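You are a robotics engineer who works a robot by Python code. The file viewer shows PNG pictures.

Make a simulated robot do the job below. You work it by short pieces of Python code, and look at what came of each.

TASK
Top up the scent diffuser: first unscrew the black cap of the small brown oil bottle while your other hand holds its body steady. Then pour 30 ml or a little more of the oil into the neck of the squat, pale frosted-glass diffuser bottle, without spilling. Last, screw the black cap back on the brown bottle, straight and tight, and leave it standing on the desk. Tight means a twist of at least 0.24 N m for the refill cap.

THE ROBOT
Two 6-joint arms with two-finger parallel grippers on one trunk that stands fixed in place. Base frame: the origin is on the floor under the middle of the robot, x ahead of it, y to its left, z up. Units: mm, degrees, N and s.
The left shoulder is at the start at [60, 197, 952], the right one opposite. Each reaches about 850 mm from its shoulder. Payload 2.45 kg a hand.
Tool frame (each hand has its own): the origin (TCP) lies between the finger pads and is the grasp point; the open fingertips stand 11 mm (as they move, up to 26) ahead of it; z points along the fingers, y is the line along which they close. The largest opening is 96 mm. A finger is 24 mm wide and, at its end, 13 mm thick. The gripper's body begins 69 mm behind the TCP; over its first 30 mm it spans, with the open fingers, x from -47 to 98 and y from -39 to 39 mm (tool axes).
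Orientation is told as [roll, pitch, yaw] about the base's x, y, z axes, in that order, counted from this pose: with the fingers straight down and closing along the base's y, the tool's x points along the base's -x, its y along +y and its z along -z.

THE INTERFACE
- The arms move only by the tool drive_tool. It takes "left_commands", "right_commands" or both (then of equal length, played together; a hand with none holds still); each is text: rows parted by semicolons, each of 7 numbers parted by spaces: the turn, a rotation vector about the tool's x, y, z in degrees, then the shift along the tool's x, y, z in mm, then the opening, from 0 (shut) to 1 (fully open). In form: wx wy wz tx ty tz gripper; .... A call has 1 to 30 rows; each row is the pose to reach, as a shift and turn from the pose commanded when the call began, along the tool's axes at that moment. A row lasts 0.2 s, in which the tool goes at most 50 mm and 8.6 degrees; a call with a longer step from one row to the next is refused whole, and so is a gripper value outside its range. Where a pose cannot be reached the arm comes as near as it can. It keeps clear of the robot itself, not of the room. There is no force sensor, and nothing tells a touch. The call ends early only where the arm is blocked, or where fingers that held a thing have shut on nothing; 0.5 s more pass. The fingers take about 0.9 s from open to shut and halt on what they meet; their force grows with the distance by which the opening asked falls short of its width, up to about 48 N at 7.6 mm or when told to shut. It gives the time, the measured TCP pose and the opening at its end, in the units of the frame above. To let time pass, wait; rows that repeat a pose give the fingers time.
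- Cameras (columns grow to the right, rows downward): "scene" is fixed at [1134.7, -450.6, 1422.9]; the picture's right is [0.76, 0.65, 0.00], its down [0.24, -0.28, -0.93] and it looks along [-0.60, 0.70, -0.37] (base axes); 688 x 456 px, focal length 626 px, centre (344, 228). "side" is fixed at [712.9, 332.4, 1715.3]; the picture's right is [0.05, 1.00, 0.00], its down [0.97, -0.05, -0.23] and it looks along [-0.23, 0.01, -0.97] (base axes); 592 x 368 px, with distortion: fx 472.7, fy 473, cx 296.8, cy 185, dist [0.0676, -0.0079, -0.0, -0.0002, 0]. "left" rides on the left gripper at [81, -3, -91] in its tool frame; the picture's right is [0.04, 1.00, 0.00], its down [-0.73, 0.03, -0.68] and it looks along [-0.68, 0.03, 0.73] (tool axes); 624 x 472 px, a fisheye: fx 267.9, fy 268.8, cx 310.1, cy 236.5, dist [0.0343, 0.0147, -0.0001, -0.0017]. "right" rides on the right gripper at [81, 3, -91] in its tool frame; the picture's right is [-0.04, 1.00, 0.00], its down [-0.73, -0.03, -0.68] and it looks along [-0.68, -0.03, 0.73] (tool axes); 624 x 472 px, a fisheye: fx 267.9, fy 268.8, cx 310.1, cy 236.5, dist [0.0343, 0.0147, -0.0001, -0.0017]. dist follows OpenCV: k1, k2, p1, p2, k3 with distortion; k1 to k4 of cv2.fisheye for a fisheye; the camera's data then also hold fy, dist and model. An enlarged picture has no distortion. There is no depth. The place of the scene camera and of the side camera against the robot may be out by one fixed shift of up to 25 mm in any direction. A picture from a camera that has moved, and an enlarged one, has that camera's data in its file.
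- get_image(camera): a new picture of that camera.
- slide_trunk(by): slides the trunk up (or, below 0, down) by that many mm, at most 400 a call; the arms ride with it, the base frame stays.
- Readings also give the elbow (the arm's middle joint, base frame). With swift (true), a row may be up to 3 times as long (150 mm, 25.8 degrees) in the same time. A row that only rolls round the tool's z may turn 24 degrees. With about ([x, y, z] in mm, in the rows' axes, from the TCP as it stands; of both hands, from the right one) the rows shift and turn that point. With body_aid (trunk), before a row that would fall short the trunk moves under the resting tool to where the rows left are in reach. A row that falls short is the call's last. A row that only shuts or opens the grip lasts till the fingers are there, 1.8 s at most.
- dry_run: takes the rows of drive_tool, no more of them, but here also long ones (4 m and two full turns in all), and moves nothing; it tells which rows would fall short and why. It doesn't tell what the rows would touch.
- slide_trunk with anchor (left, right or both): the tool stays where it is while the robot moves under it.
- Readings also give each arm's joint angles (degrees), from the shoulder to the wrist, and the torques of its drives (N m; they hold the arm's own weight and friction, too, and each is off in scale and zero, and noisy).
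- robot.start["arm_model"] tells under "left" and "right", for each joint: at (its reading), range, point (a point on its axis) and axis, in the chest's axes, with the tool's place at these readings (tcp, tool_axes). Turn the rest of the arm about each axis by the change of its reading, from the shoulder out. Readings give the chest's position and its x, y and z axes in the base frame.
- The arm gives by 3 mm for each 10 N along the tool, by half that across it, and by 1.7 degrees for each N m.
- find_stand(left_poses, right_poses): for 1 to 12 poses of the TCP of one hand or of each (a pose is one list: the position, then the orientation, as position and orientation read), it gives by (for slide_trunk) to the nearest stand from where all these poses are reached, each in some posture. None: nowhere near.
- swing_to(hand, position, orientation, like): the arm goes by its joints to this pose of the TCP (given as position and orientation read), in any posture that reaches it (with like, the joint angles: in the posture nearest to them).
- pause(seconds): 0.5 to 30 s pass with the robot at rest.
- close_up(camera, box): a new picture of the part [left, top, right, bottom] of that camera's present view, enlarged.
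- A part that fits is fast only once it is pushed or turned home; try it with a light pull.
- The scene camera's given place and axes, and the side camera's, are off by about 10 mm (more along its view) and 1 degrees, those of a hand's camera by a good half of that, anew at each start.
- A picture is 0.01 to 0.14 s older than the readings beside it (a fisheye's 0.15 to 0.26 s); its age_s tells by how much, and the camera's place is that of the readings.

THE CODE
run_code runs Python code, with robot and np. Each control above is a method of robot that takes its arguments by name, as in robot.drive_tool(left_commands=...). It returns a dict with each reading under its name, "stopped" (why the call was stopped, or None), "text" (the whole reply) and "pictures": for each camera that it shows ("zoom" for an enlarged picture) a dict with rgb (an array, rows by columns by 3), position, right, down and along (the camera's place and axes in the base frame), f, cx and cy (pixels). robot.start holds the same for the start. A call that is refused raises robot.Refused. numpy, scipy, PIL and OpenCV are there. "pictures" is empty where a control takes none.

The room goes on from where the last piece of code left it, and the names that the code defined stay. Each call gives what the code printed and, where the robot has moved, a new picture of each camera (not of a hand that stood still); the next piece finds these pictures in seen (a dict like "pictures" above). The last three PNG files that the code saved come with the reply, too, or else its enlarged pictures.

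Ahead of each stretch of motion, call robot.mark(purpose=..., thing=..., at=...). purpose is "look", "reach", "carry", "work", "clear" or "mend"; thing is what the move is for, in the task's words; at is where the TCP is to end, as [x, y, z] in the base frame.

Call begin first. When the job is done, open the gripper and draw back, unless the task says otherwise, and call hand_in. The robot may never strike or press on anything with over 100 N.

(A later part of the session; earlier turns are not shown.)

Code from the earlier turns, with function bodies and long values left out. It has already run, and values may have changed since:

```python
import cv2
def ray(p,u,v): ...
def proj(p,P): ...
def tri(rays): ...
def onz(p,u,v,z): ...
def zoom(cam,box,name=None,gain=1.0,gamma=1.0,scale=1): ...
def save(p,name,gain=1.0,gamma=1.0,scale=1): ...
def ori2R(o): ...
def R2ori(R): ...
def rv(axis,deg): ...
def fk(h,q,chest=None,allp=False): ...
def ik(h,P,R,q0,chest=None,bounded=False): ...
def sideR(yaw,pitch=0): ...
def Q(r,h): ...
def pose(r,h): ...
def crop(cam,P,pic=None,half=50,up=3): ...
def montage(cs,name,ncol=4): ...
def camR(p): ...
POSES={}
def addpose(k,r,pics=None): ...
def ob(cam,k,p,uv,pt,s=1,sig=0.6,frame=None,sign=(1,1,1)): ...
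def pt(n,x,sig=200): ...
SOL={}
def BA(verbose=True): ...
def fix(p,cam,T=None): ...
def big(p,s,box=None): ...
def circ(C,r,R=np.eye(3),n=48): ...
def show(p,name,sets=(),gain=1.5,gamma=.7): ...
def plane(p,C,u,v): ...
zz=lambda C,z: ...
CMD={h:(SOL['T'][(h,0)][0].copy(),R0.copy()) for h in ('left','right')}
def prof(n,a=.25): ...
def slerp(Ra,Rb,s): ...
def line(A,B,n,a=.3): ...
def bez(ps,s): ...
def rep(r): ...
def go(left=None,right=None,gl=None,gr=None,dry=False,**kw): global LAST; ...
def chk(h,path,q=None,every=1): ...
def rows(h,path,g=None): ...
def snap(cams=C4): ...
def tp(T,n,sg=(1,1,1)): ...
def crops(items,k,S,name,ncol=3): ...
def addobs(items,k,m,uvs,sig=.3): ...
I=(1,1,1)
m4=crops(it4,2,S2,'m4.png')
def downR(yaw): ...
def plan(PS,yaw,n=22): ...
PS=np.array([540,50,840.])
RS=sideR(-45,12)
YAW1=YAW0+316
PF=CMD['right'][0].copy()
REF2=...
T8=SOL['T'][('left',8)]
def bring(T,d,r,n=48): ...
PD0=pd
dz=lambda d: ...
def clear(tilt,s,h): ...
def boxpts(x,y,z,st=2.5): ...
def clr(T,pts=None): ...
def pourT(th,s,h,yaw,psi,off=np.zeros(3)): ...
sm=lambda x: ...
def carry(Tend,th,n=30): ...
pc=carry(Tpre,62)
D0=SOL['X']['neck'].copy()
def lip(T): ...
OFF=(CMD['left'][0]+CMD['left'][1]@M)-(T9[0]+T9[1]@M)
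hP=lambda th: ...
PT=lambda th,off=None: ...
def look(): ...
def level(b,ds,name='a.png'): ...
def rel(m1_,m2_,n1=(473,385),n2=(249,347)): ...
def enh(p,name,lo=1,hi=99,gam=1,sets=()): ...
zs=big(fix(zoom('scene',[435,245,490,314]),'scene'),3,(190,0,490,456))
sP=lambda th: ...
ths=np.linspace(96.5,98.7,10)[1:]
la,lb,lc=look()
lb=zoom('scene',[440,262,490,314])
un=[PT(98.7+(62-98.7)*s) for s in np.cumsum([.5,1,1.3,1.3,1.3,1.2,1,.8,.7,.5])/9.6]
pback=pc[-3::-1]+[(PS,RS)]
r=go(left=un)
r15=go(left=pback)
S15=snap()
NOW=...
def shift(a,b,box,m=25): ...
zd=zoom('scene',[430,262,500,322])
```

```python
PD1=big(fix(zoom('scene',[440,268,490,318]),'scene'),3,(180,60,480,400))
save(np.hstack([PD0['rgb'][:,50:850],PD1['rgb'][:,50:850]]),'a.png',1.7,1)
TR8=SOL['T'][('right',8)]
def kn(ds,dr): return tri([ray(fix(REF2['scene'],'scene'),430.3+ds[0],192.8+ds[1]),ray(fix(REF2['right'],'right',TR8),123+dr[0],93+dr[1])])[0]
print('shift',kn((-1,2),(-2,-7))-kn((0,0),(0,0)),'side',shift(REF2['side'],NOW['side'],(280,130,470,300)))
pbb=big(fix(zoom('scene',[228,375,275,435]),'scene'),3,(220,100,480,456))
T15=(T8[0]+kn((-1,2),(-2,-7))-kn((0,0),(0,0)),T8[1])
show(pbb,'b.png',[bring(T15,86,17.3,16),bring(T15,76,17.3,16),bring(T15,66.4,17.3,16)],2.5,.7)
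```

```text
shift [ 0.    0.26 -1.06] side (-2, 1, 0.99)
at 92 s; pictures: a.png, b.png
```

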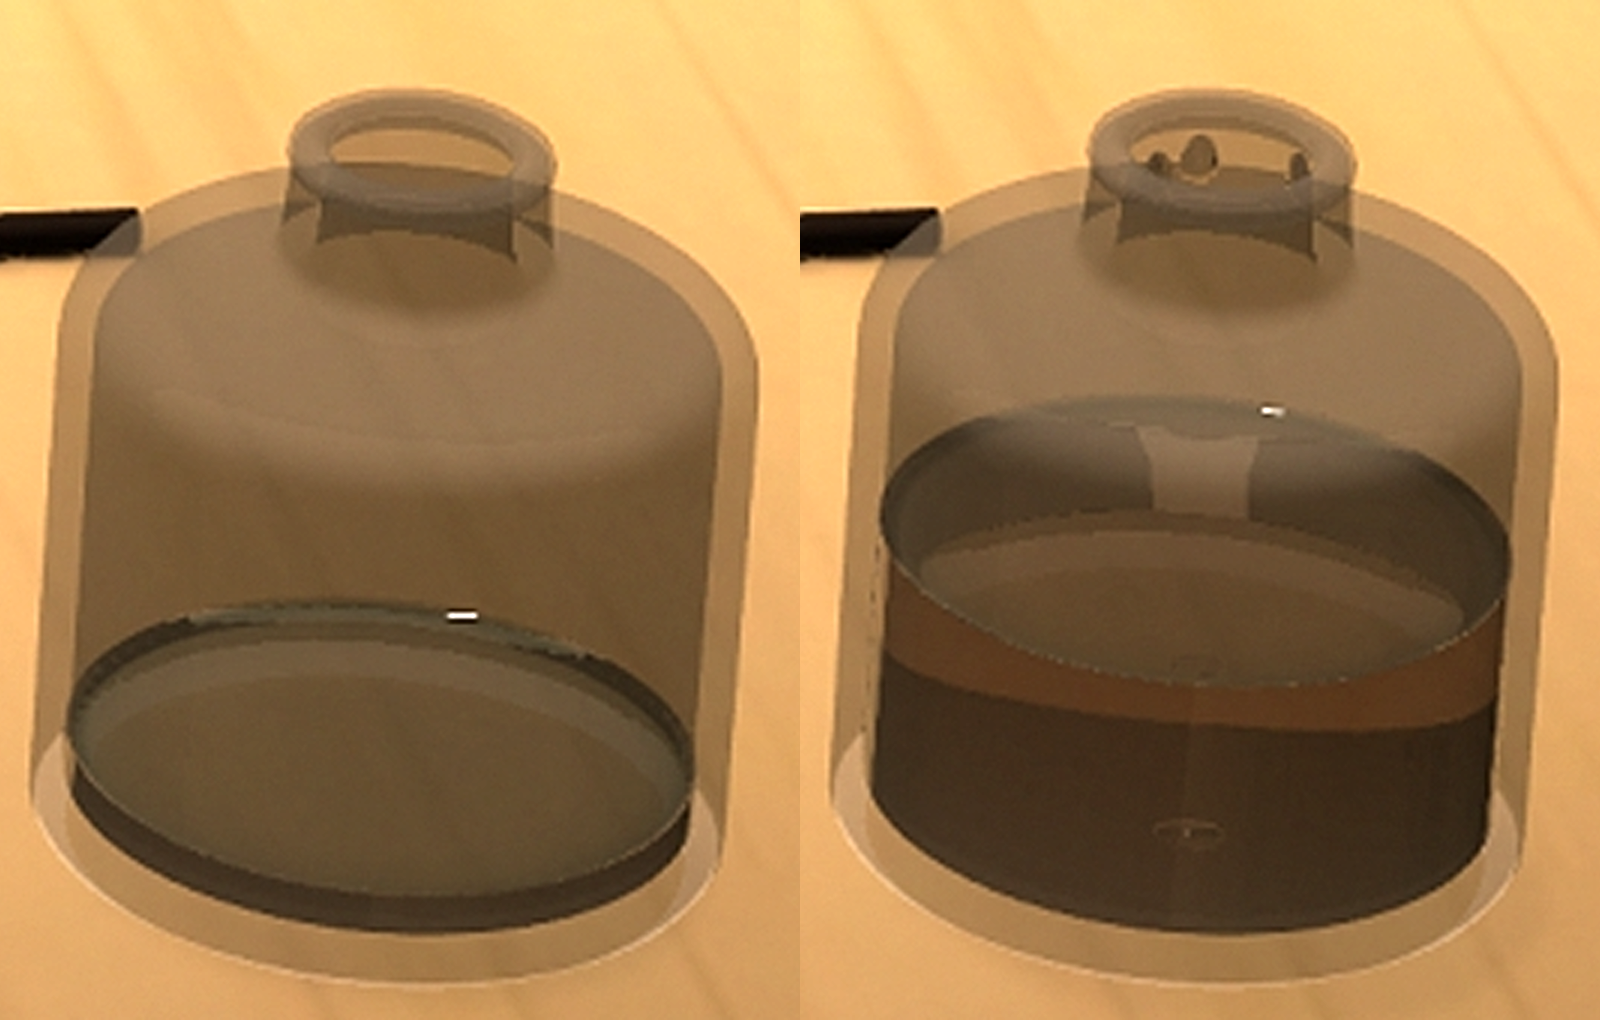

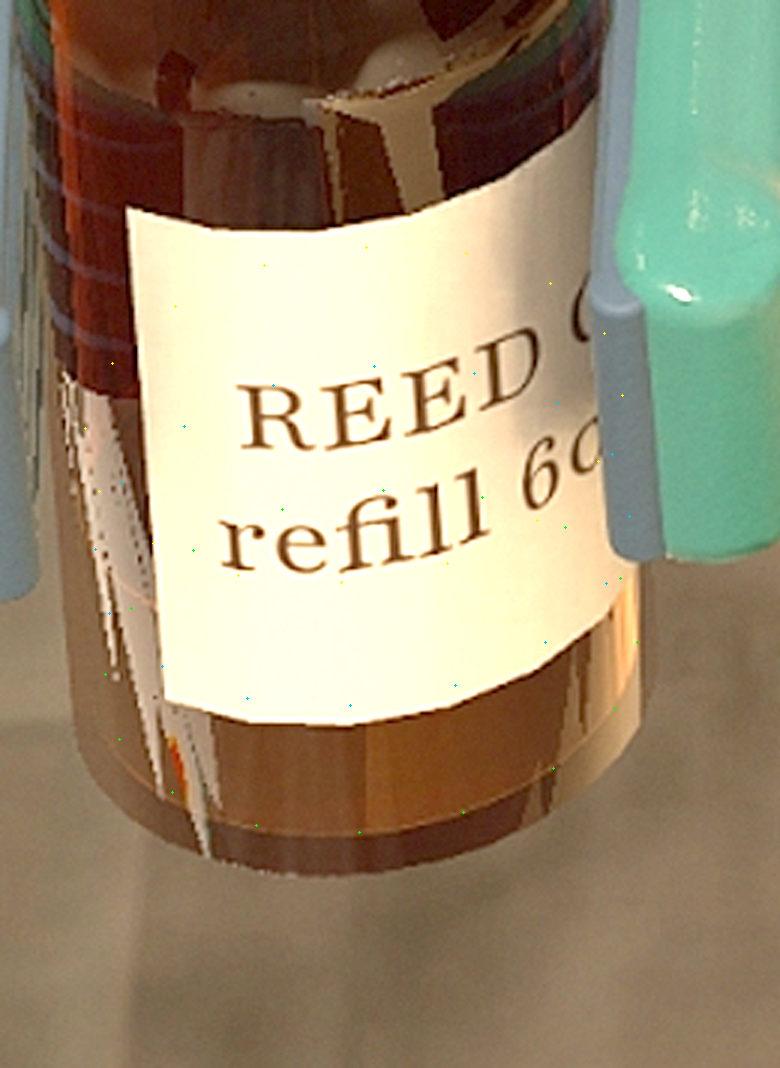

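```python
ZB=[225,345,280,410]
base=zoom('scene',ZB)
PSE=np.array([PF[0],PF[1]+.1,904.0])
robot.mark(purpose='carry',thing='black cap',at=[float(x) for x in PSE])
zs_=[949,942,932,923,917,913,910,907.5,905.5,904]
r16=go(right=[(np.array([PSE[0],PSE[1],z]),downR(YAW1)) for z in zs_])
def state():
    z=zoom('scene',ZB,'a.png',2,.6,2);zr=zoom('right',[250,150,370,270],'b.png',3,.55)
    print('left knuckle shift px',shift(big(base,2),big(z,2),(280,410,430,560)),'label',shift(big(base,2),big(z,2),(520,720,800,900)))
    return z,zr
s16=state()
```

```text
t 94.8 stopped None chest [-0.7, 0.2, 951.8]
left [539.7  49.1 840. ] err [-0.3 -0.9  0. ] [0.01 0.41 0.03] w 36.3 q [  4.6  43.  129.6 132.9  59.   -9.4] tq [ -5.56 -14.4   -3.63  -0.78   1.57  -0.04]
right [539.8  49.9 905.8] err [ 0.97 -0.69  1.8 ] [ 0.09  0.04 -0.1 ] w 20.3 q [ -31.4   53.    62.6  -17.5   75.9 -166.5] tq [ -7.11 -14.98  -5.33   0.04  -0.36   0.12]
left knuckle shift px (0, 1, 0.91) label (0, 1, 1.0)
at 95 s; pictures: scene, right, side, a.png, b.png
```

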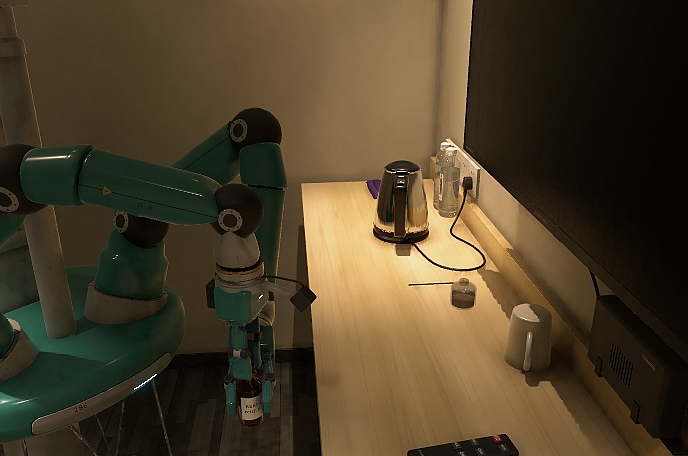

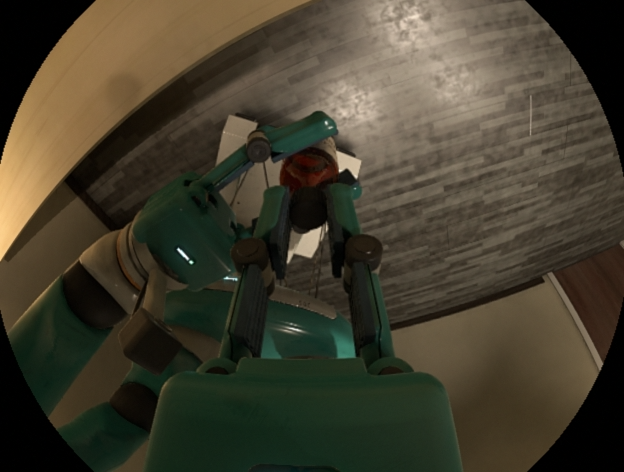

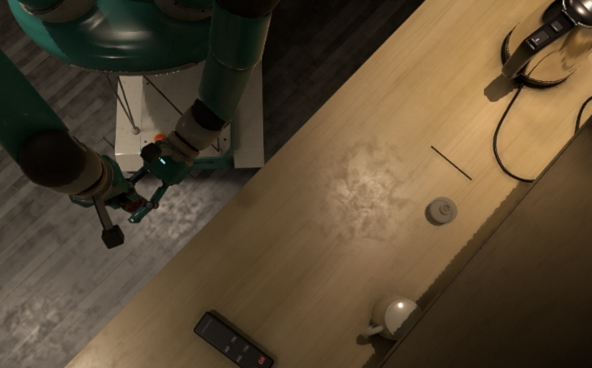

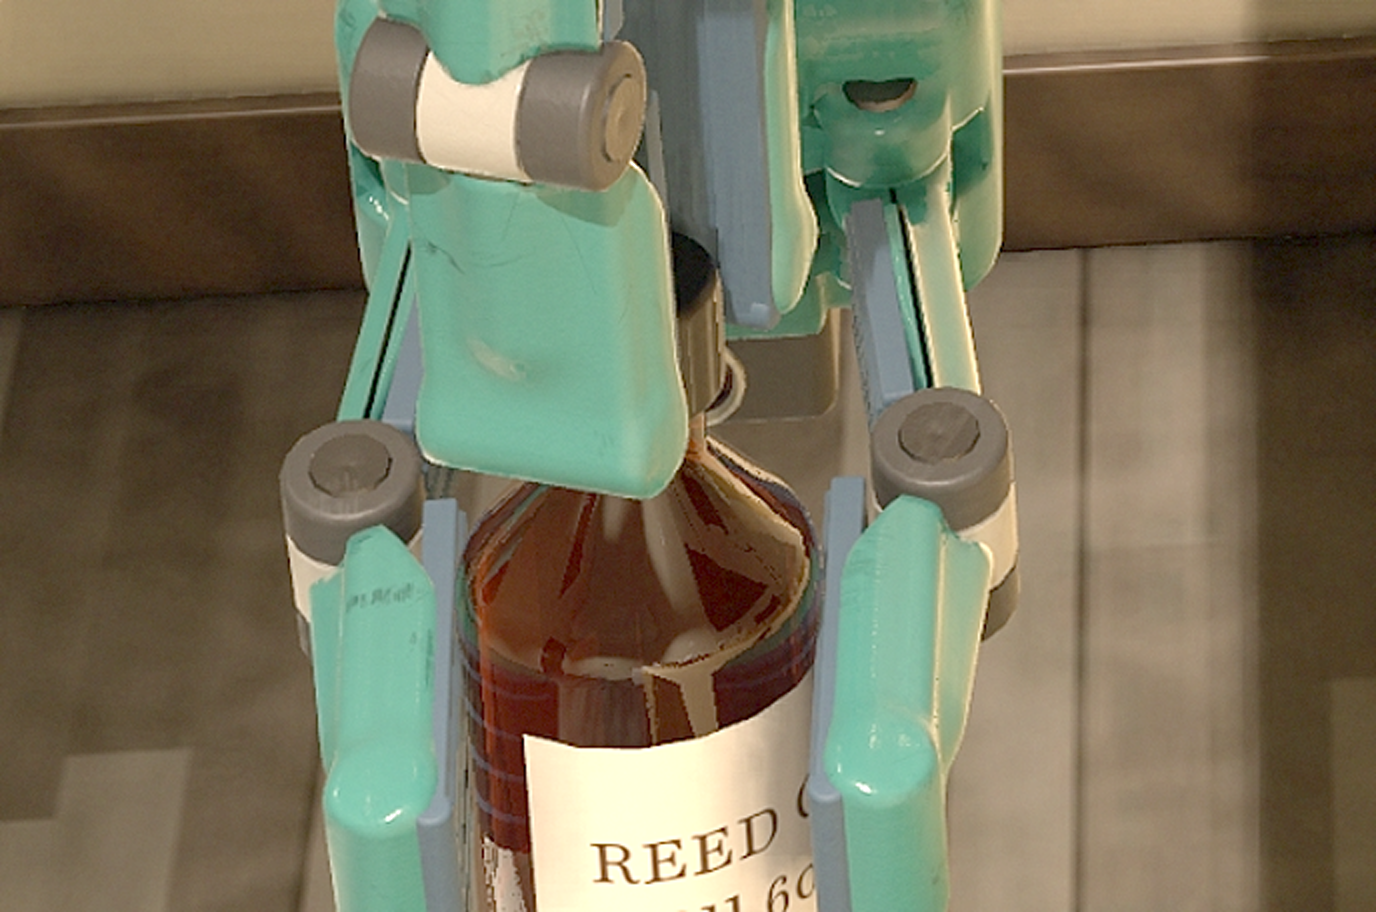

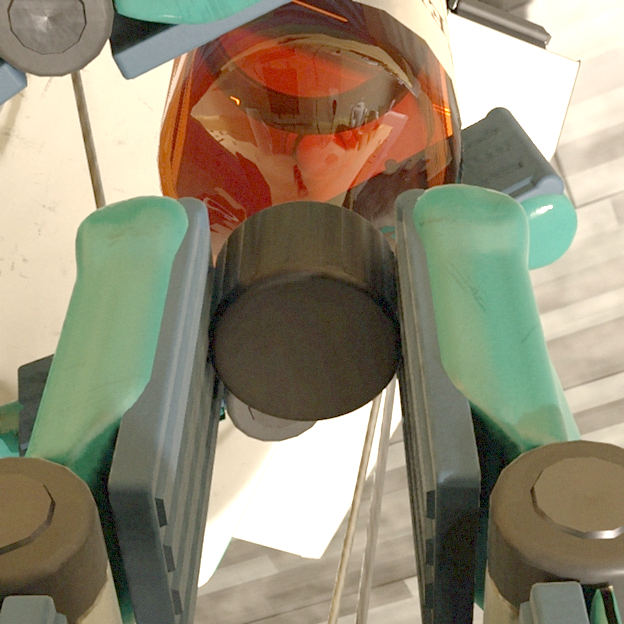

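```python
YAW2=YAW1-330
ss=prof(21,.25)
tw=[(PSE+[0,0,-1.0*min(1,(i+1)/2)-2.8*s],downR(YAW1-330*s)) for i,s in enumerate(ss)]
t=robot.dry_run(right_commands=rows('right',tw))['text'];print(t);assert t.startswith('every row')
robot.mark(purpose='work',thing='black cap',at=[float(x) for x in tw[-1][0]])
r17=go(right=tw)
s17=state();zoom('left',[250,110,390,270],'c.png',3,.55);
```

```text
every row is in reach
t 99.5 stopped None chest [-0.6, 0.2, 951.7]
left [539.7  50.4 840.5] err [-0.3  0.4  0.5] [0.04 0.25 0.02] w 36.3 q [  4.6  43.1 129.4 132.7  59.1  -9.4] tq [ -6.23 -15.15  -4.08  -0.68   2.12  -0.07]
right [539.2  49.8 903.4] err [ 0.37 -0.79  3.2 ] [-0.06 -0.08 -0.2 ] w 20.3 q [-31.4  53.1  63.  -17.7  75.4 163.8] tq [ -6.43 -14.42  -4.25  -0.02  -0.32   0.16]
left knuckle shift px (8, 5, 0.98) label (8, 4, 0.99)
at 99 s; pictures: scene, right, side, a.png, b.png, c.png
```

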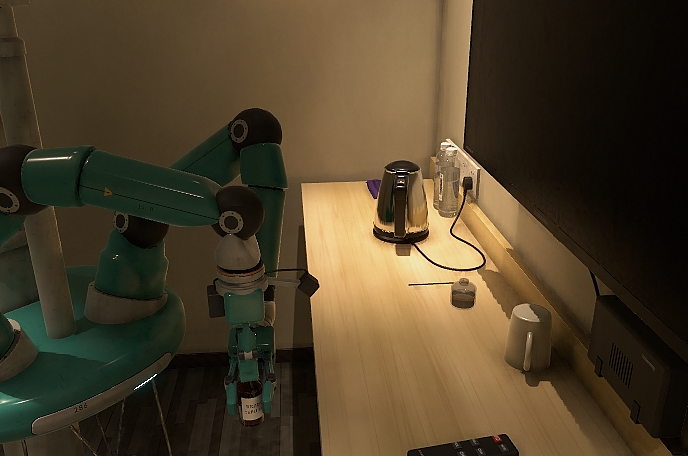

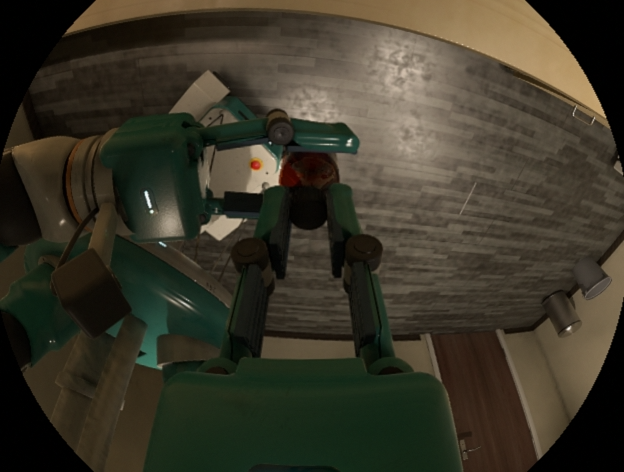

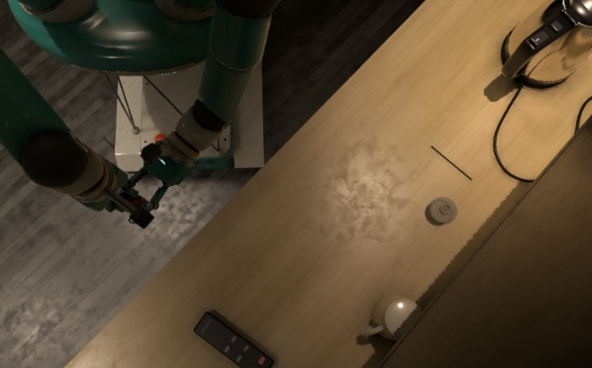

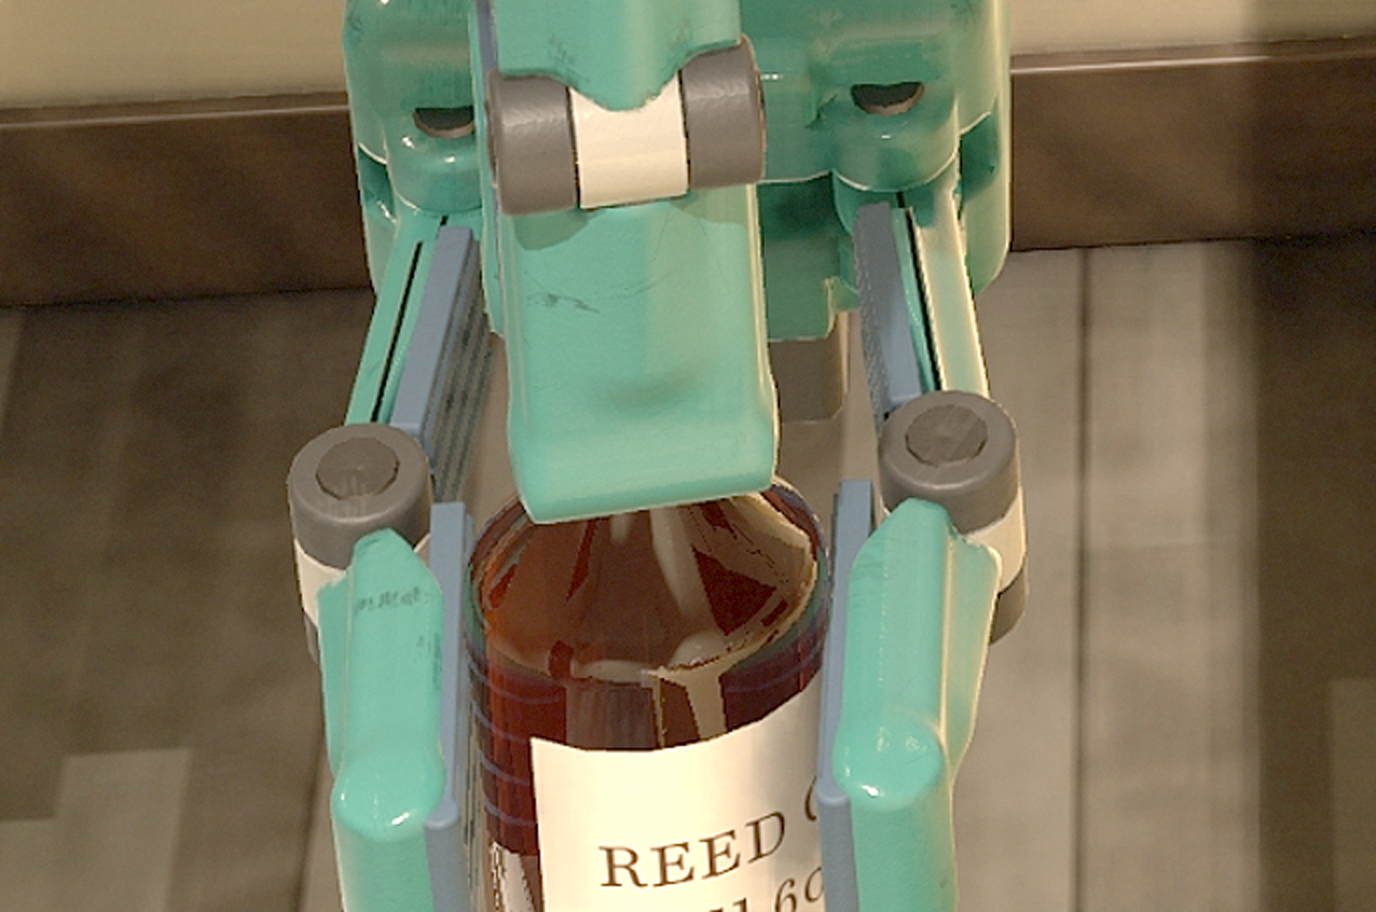

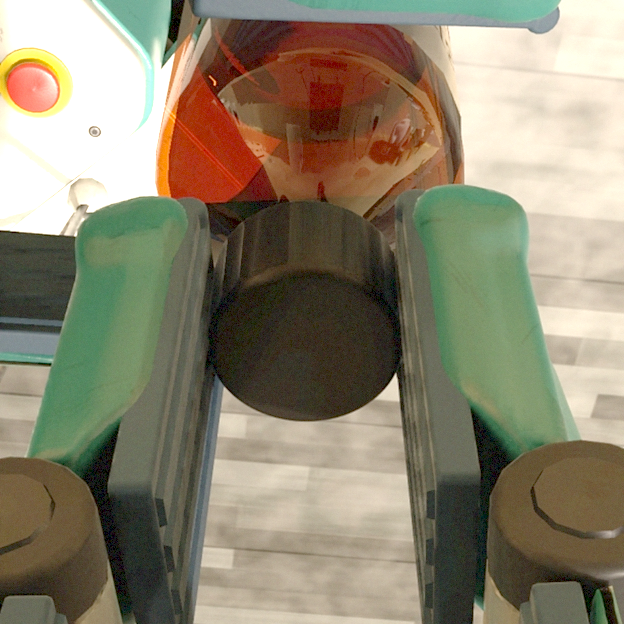

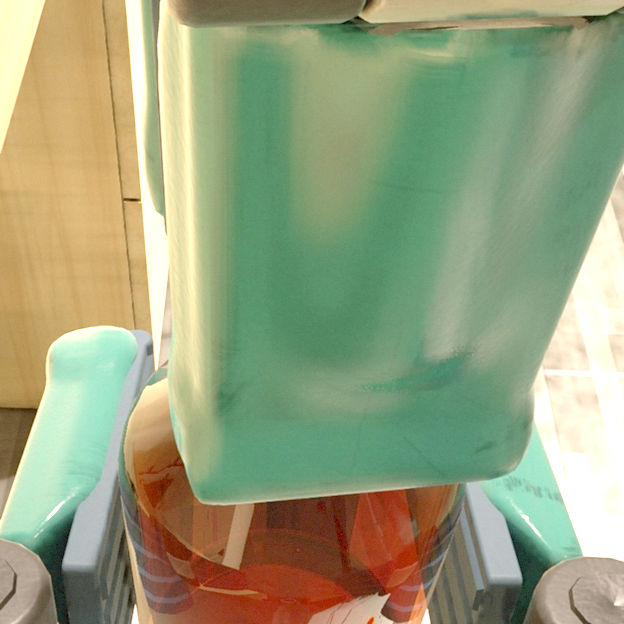

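```python
PT2=np.array([PSE[0],PSE[1]+.2,901.3])
YAW3=YAW2+280
robot.mark(purpose='work',thing='black cap',at=[float(x) for x in PT2])
back=[(PT2,downR(YAW2))]*2+[(PT2,downR(YAW2+280*s)) for s in prof(15,.18)]
r=go(right=back+[back[-1]],gr=[0]+[.36]*16+[.15])
assert r['stopped'] is None and 19.5<r['right_gripper_width']<22
zr0=zoom('right',[250,150,370,270],'c.png',3,.55)
done=0
def turn(a,n):
    global done
    p=[(PT2+[0,0,-2.3*(done+a*s)/360],downR(YAW3-done-a*s)) for s in prof(n,.3)];done+=a
    r=go(right=p);tq=r['right_joint torques'][6];print('turned',done,'tq6',tq);return r,tq
for a,n in ((70,5),(45,4),(45,4),(40,4),(40,4),(40,4)):
    r,tq=turn(a,n)
    if tq>.28 or r['stopped']: break
s18=state()
```

```text
t 104.9 stopped None chest [-0.7, 0.2, 951.8]
left [539.3  50.4 840.8] err [-0.7  0.4  0.8] [0.02 0.26 0.12] w 36.3 q [  4.6  43.  129.5 132.8  59.   -9.4] tq [ -5.8  -14.54  -3.65  -0.6    1.47  -0.07]
right [538.8  50.  904. ] err [-0.03 -0.79  2.7 ] [-0.05  0.36  0.  ] w 20.3 q [ -31.3   53.3   62.6  -17.4   75.8 -116.5] tq [ -5.96 -15.77  -5.24  -0.25  -0.35   0.09]
t 106.3 stopped None chest [-0.7, 0.2, 951.7]
left [539.   49.8 840.7] err [-1.  -0.2  0.7] [ 0.02  0.26 -0.48] w 36.3 q [  4.9  43.  129.2 131.6  58.7  -8.9] tq [ -5.94 -14.85  -3.42  -0.13   1.59  -0.02]
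right [540.4  51.7 902.8] err [1.57 0.91 1.95] [0.23 0.28 0.4 ] w 20.7 q [-31.4  53.2  63.  -17.5  75.4 -46.8] tq [ -5.9  -15.41  -5.36   0.01  -0.33   0.44]
turned 70 tq6 0.44
left knuckle shift px (4, -1, 0.96) label (-1, 0, 0.99)
at 106 s; pictures: scene, right, side, c.png, a.png, b.png
```

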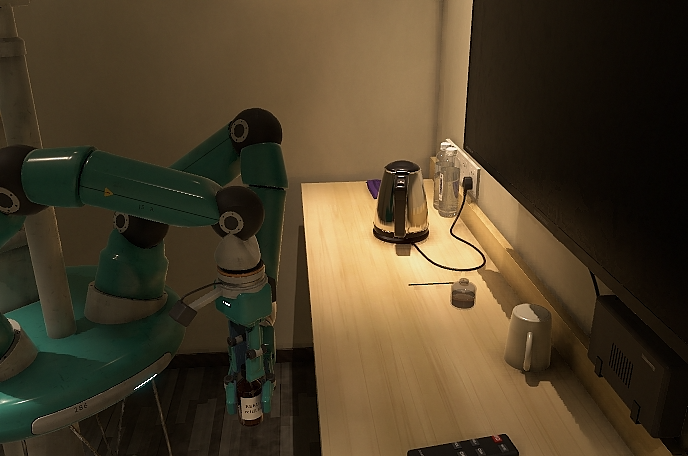

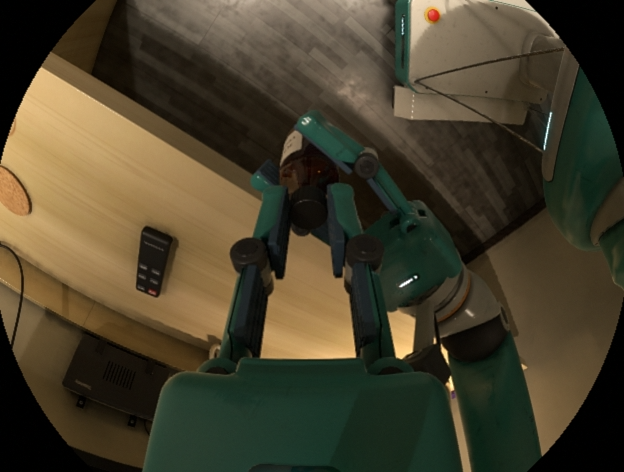

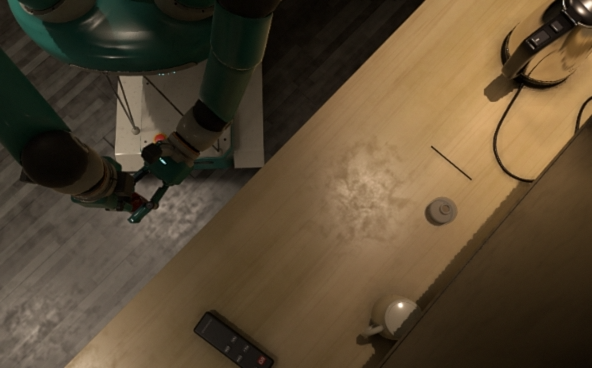

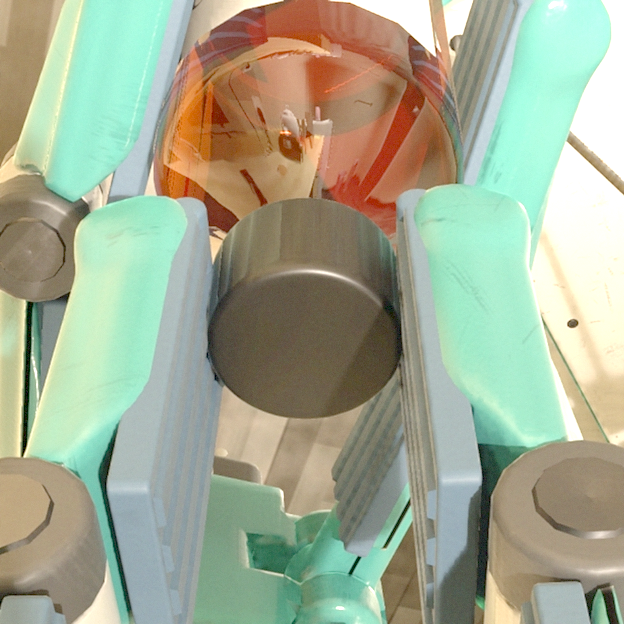

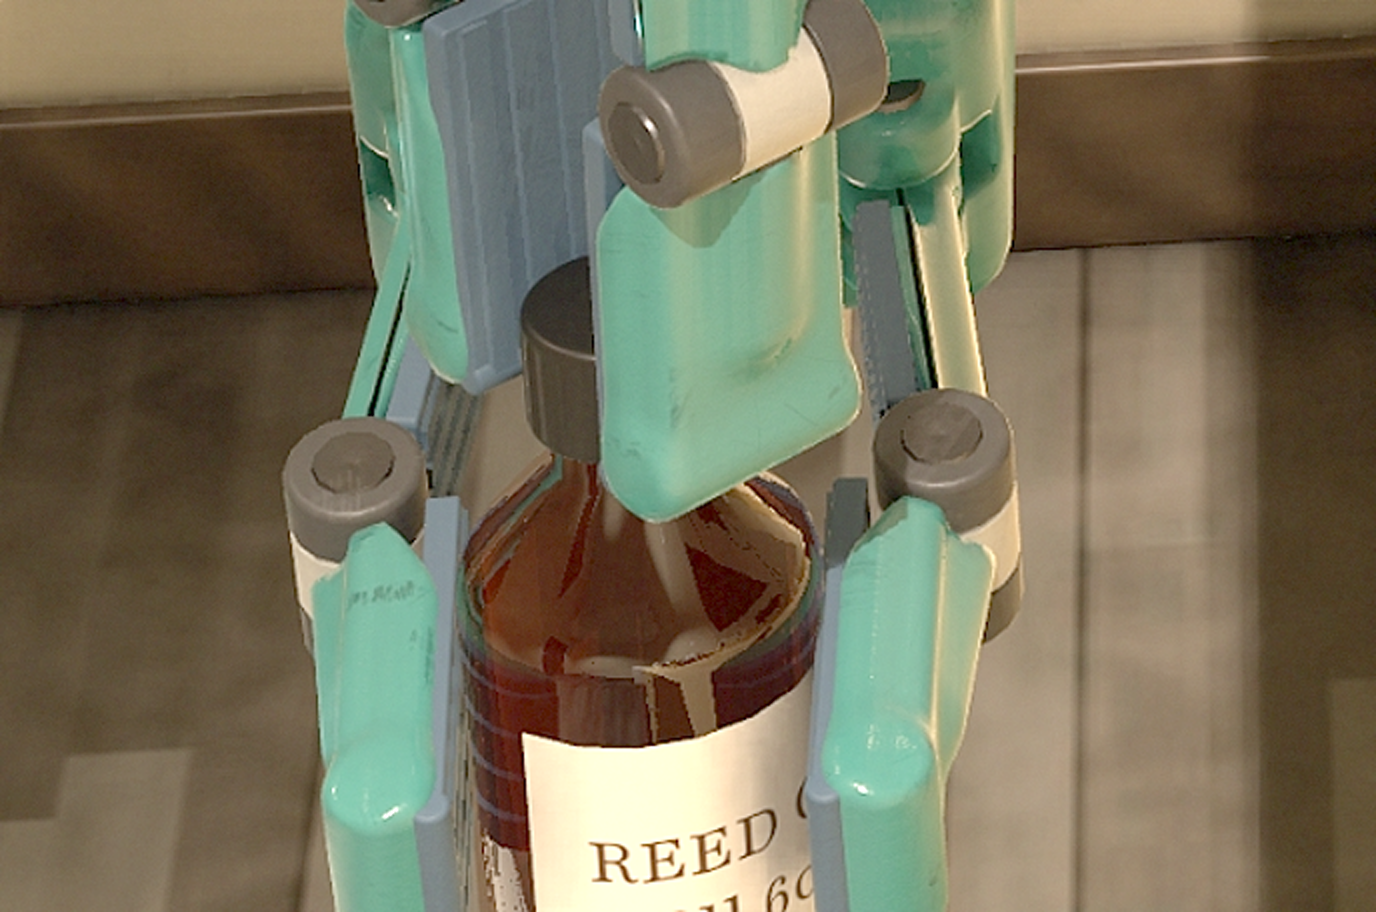

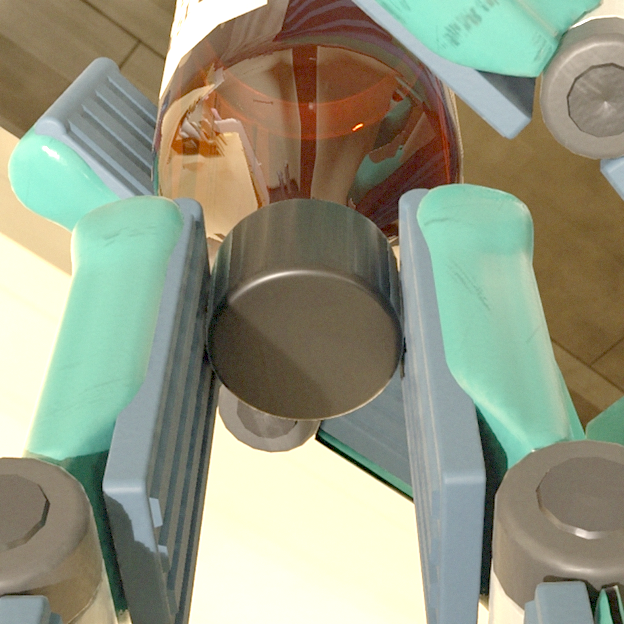

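```python
Pn=CMD['right'][0].copy();Y4=YAW3-done
robot.mark(purpose='work',thing='black cap',at=[float(x) for x in Pn])
r19=go(right=[(Pn,downR(Y4-a)) for a in (0,4,10,15)],gr=0.0)
s19=state()
print([robot.get_image(camera='side').get('right_joint torques') for _ in range(3)])
```

```text
t 107.5 stopped None chest [-0.6, 0.2, 951.8]
left [537.8  48.2 841.4] err [-2.2 -1.8  1.4] [ 0.25  0.03 -1.02] w 36.3 q [  4.9  43.  129.1 130.9  58.6  -8.9] tq [ -3.53 -15.3   -5.15   0.83   1.71   0.27]
right [540.3  51.8 902.8] err [1.47 1.01 1.95] [ 0.32 -0.01  1.2 ] w 20.3 q [-31.4  52.9  63.4 -17.4  74.9 -32.6] tq [ -4.73 -16.03  -4.15   0.02   0.48   0.76]
left knuckle shift px (-8, 0, 0.95) label (-15, 3, 0.98)
[None, None, None]
at 107 s; pictures: scene, right, side, a.png, b.png
```

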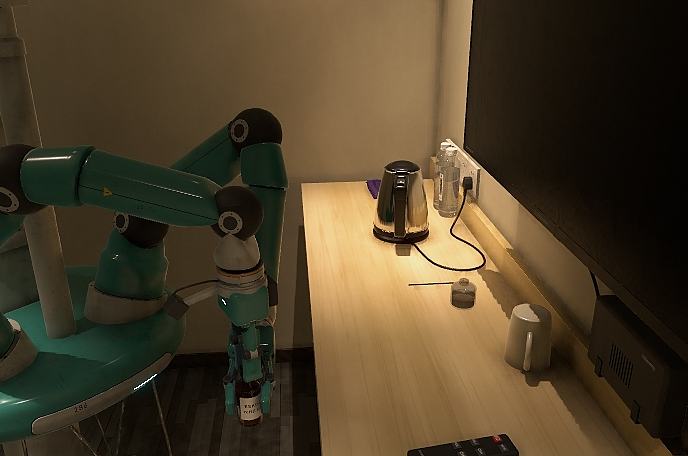

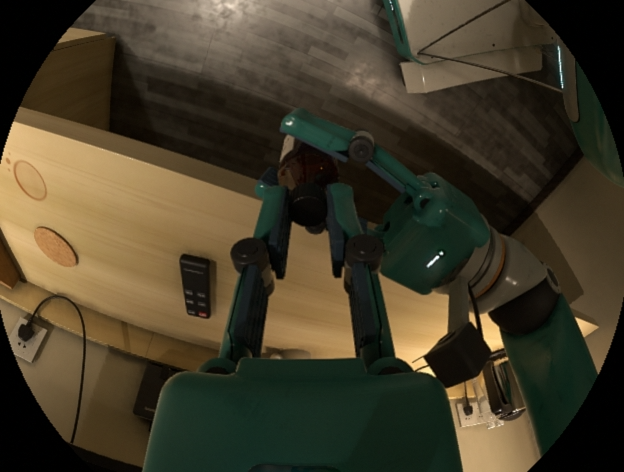

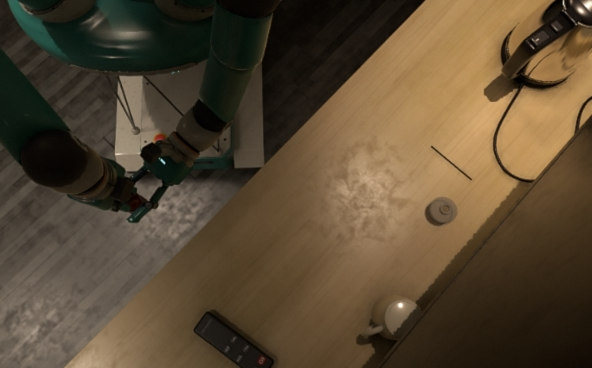

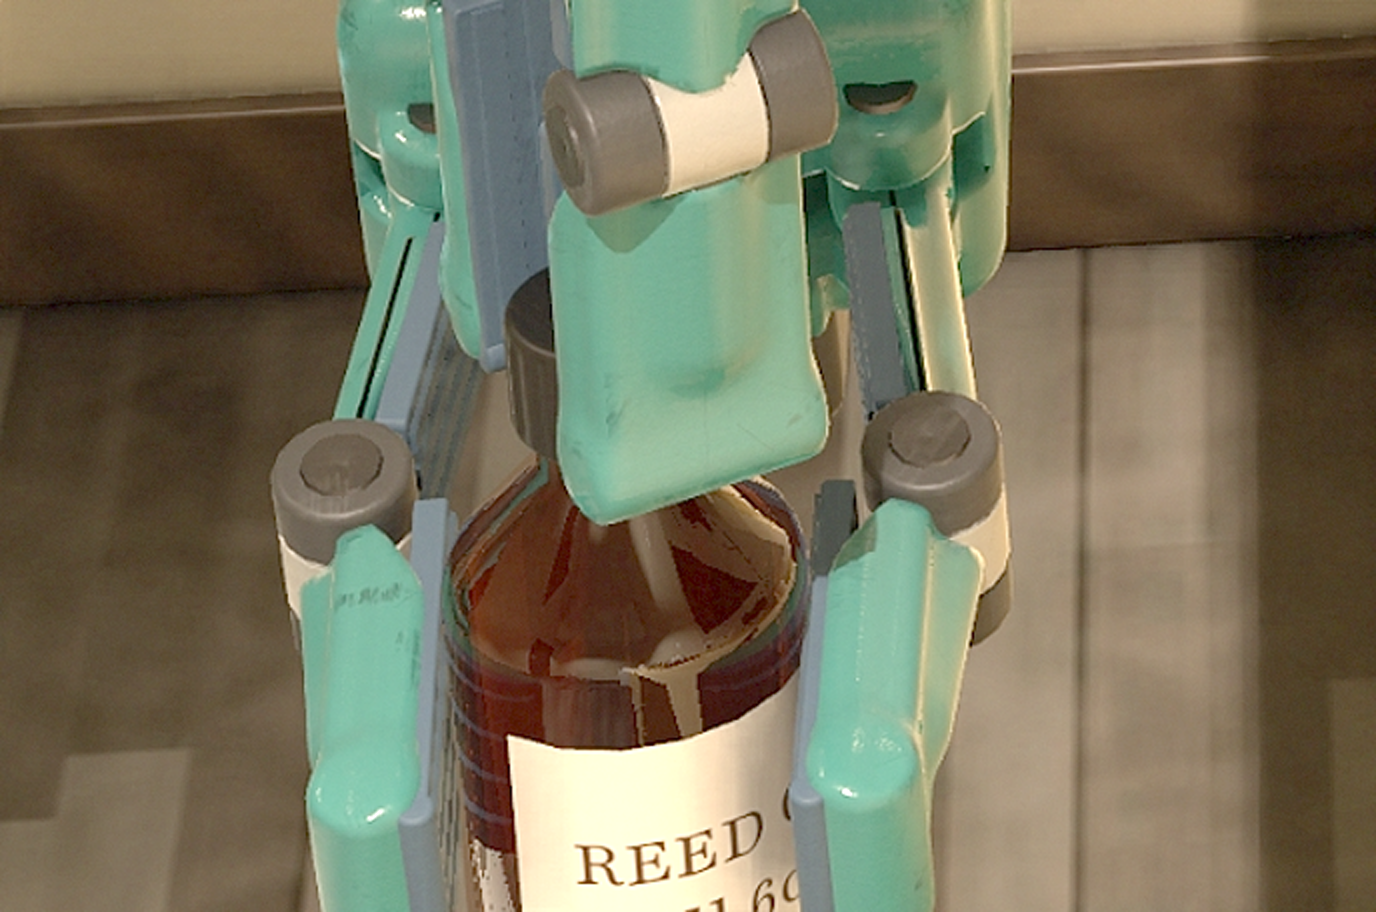

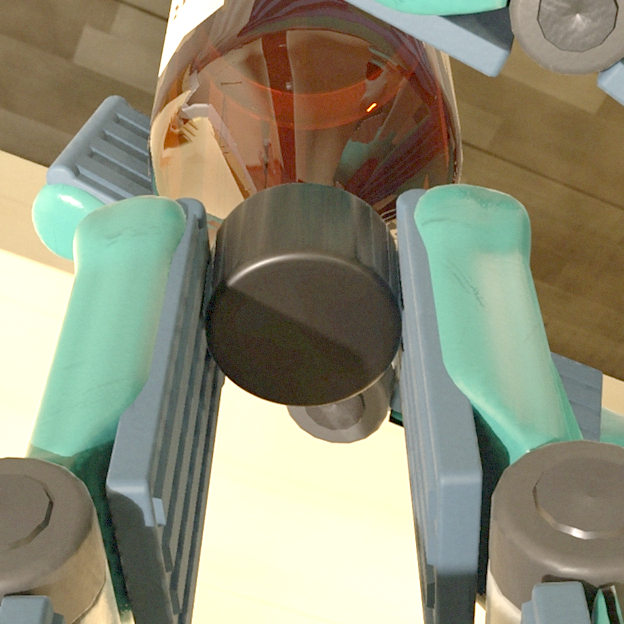

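```python
P0,Rn=CMD['right'];Pend=np.array([520,-20,1020.])
p=[(P0,Rn)]+[(bez([P0,P0+[0,0,90],Pend],s),Rn) for s in prof(9,.35)]
robot.mark(purpose='clear',thing='black cap',at=[float(x) for x in Pend])
r20=go(right=p,gr=[.42]*4+list(np.linspace(.5,1,6)))
S20=snap();addpose(20,r20,S20)
m8=crops([('left','capL','left',I,.9),('scene','capL','left',I),('side','capL','left',I)],20,S20,'m8.png')
T20=POSES[('left',20)]
zl=big(fix(zoom('left',[240,120,390,330]),'left',T20),2)
show(zl,'b.png',[bring(T20,-2.7,10.2),bring(T20,30,18.8),bring(T20,88.8,18.8)],2.5,.6)
zoom('scene',[222,355,282,432],'a.png',2,.6,2);
def dirv(p,u,v): return np.array([(u-p['cx'])/p['f'],(v-p['cy'])/p['f']])
print('cap top first seen at',dirv(m4[0],227,206)*m8[0]['f']+[m8[0]['cx'],m8[0]['cy']])
```

```text
t 110.4 stopped None chest [-0.6, 0.2, 951.7]
left [538.7  49.4 840.7] err [-1.3 -0.6  0.7] [0.07 0.22 0.11] w 36.3 q [  4.6  43.  129.6 132.8  59.1  -9.6] tq [ -5.37 -14.46  -3.85  -0.34   1.35   0.01]
right [ 521.6  -20.1 1022.3] err [ 1.6 -0.1  2.3] [ 0.15 -0.16  0.2 ] w 96.0 q [-30.   40.6  59.7 -17.2  89.8 -37.7] tq [ -5.65 -14.09  -5.18  -0.16  -0.12   0.07]
20 left reading [538.7  49.4 840.7] from cam [539.7   50.37 841.17] [ 0.04 -0.    0.06]
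20 right reading [ 521.6  -20.1 1022.3] from cam [ 521.57  -19.62 1021.7 ] [ 0.06  0.13 -0.04]
cap top first seen at [201.08 198.98]
at 110 s; pictures: scene, right, side, m8.png, b.png, a.png
```

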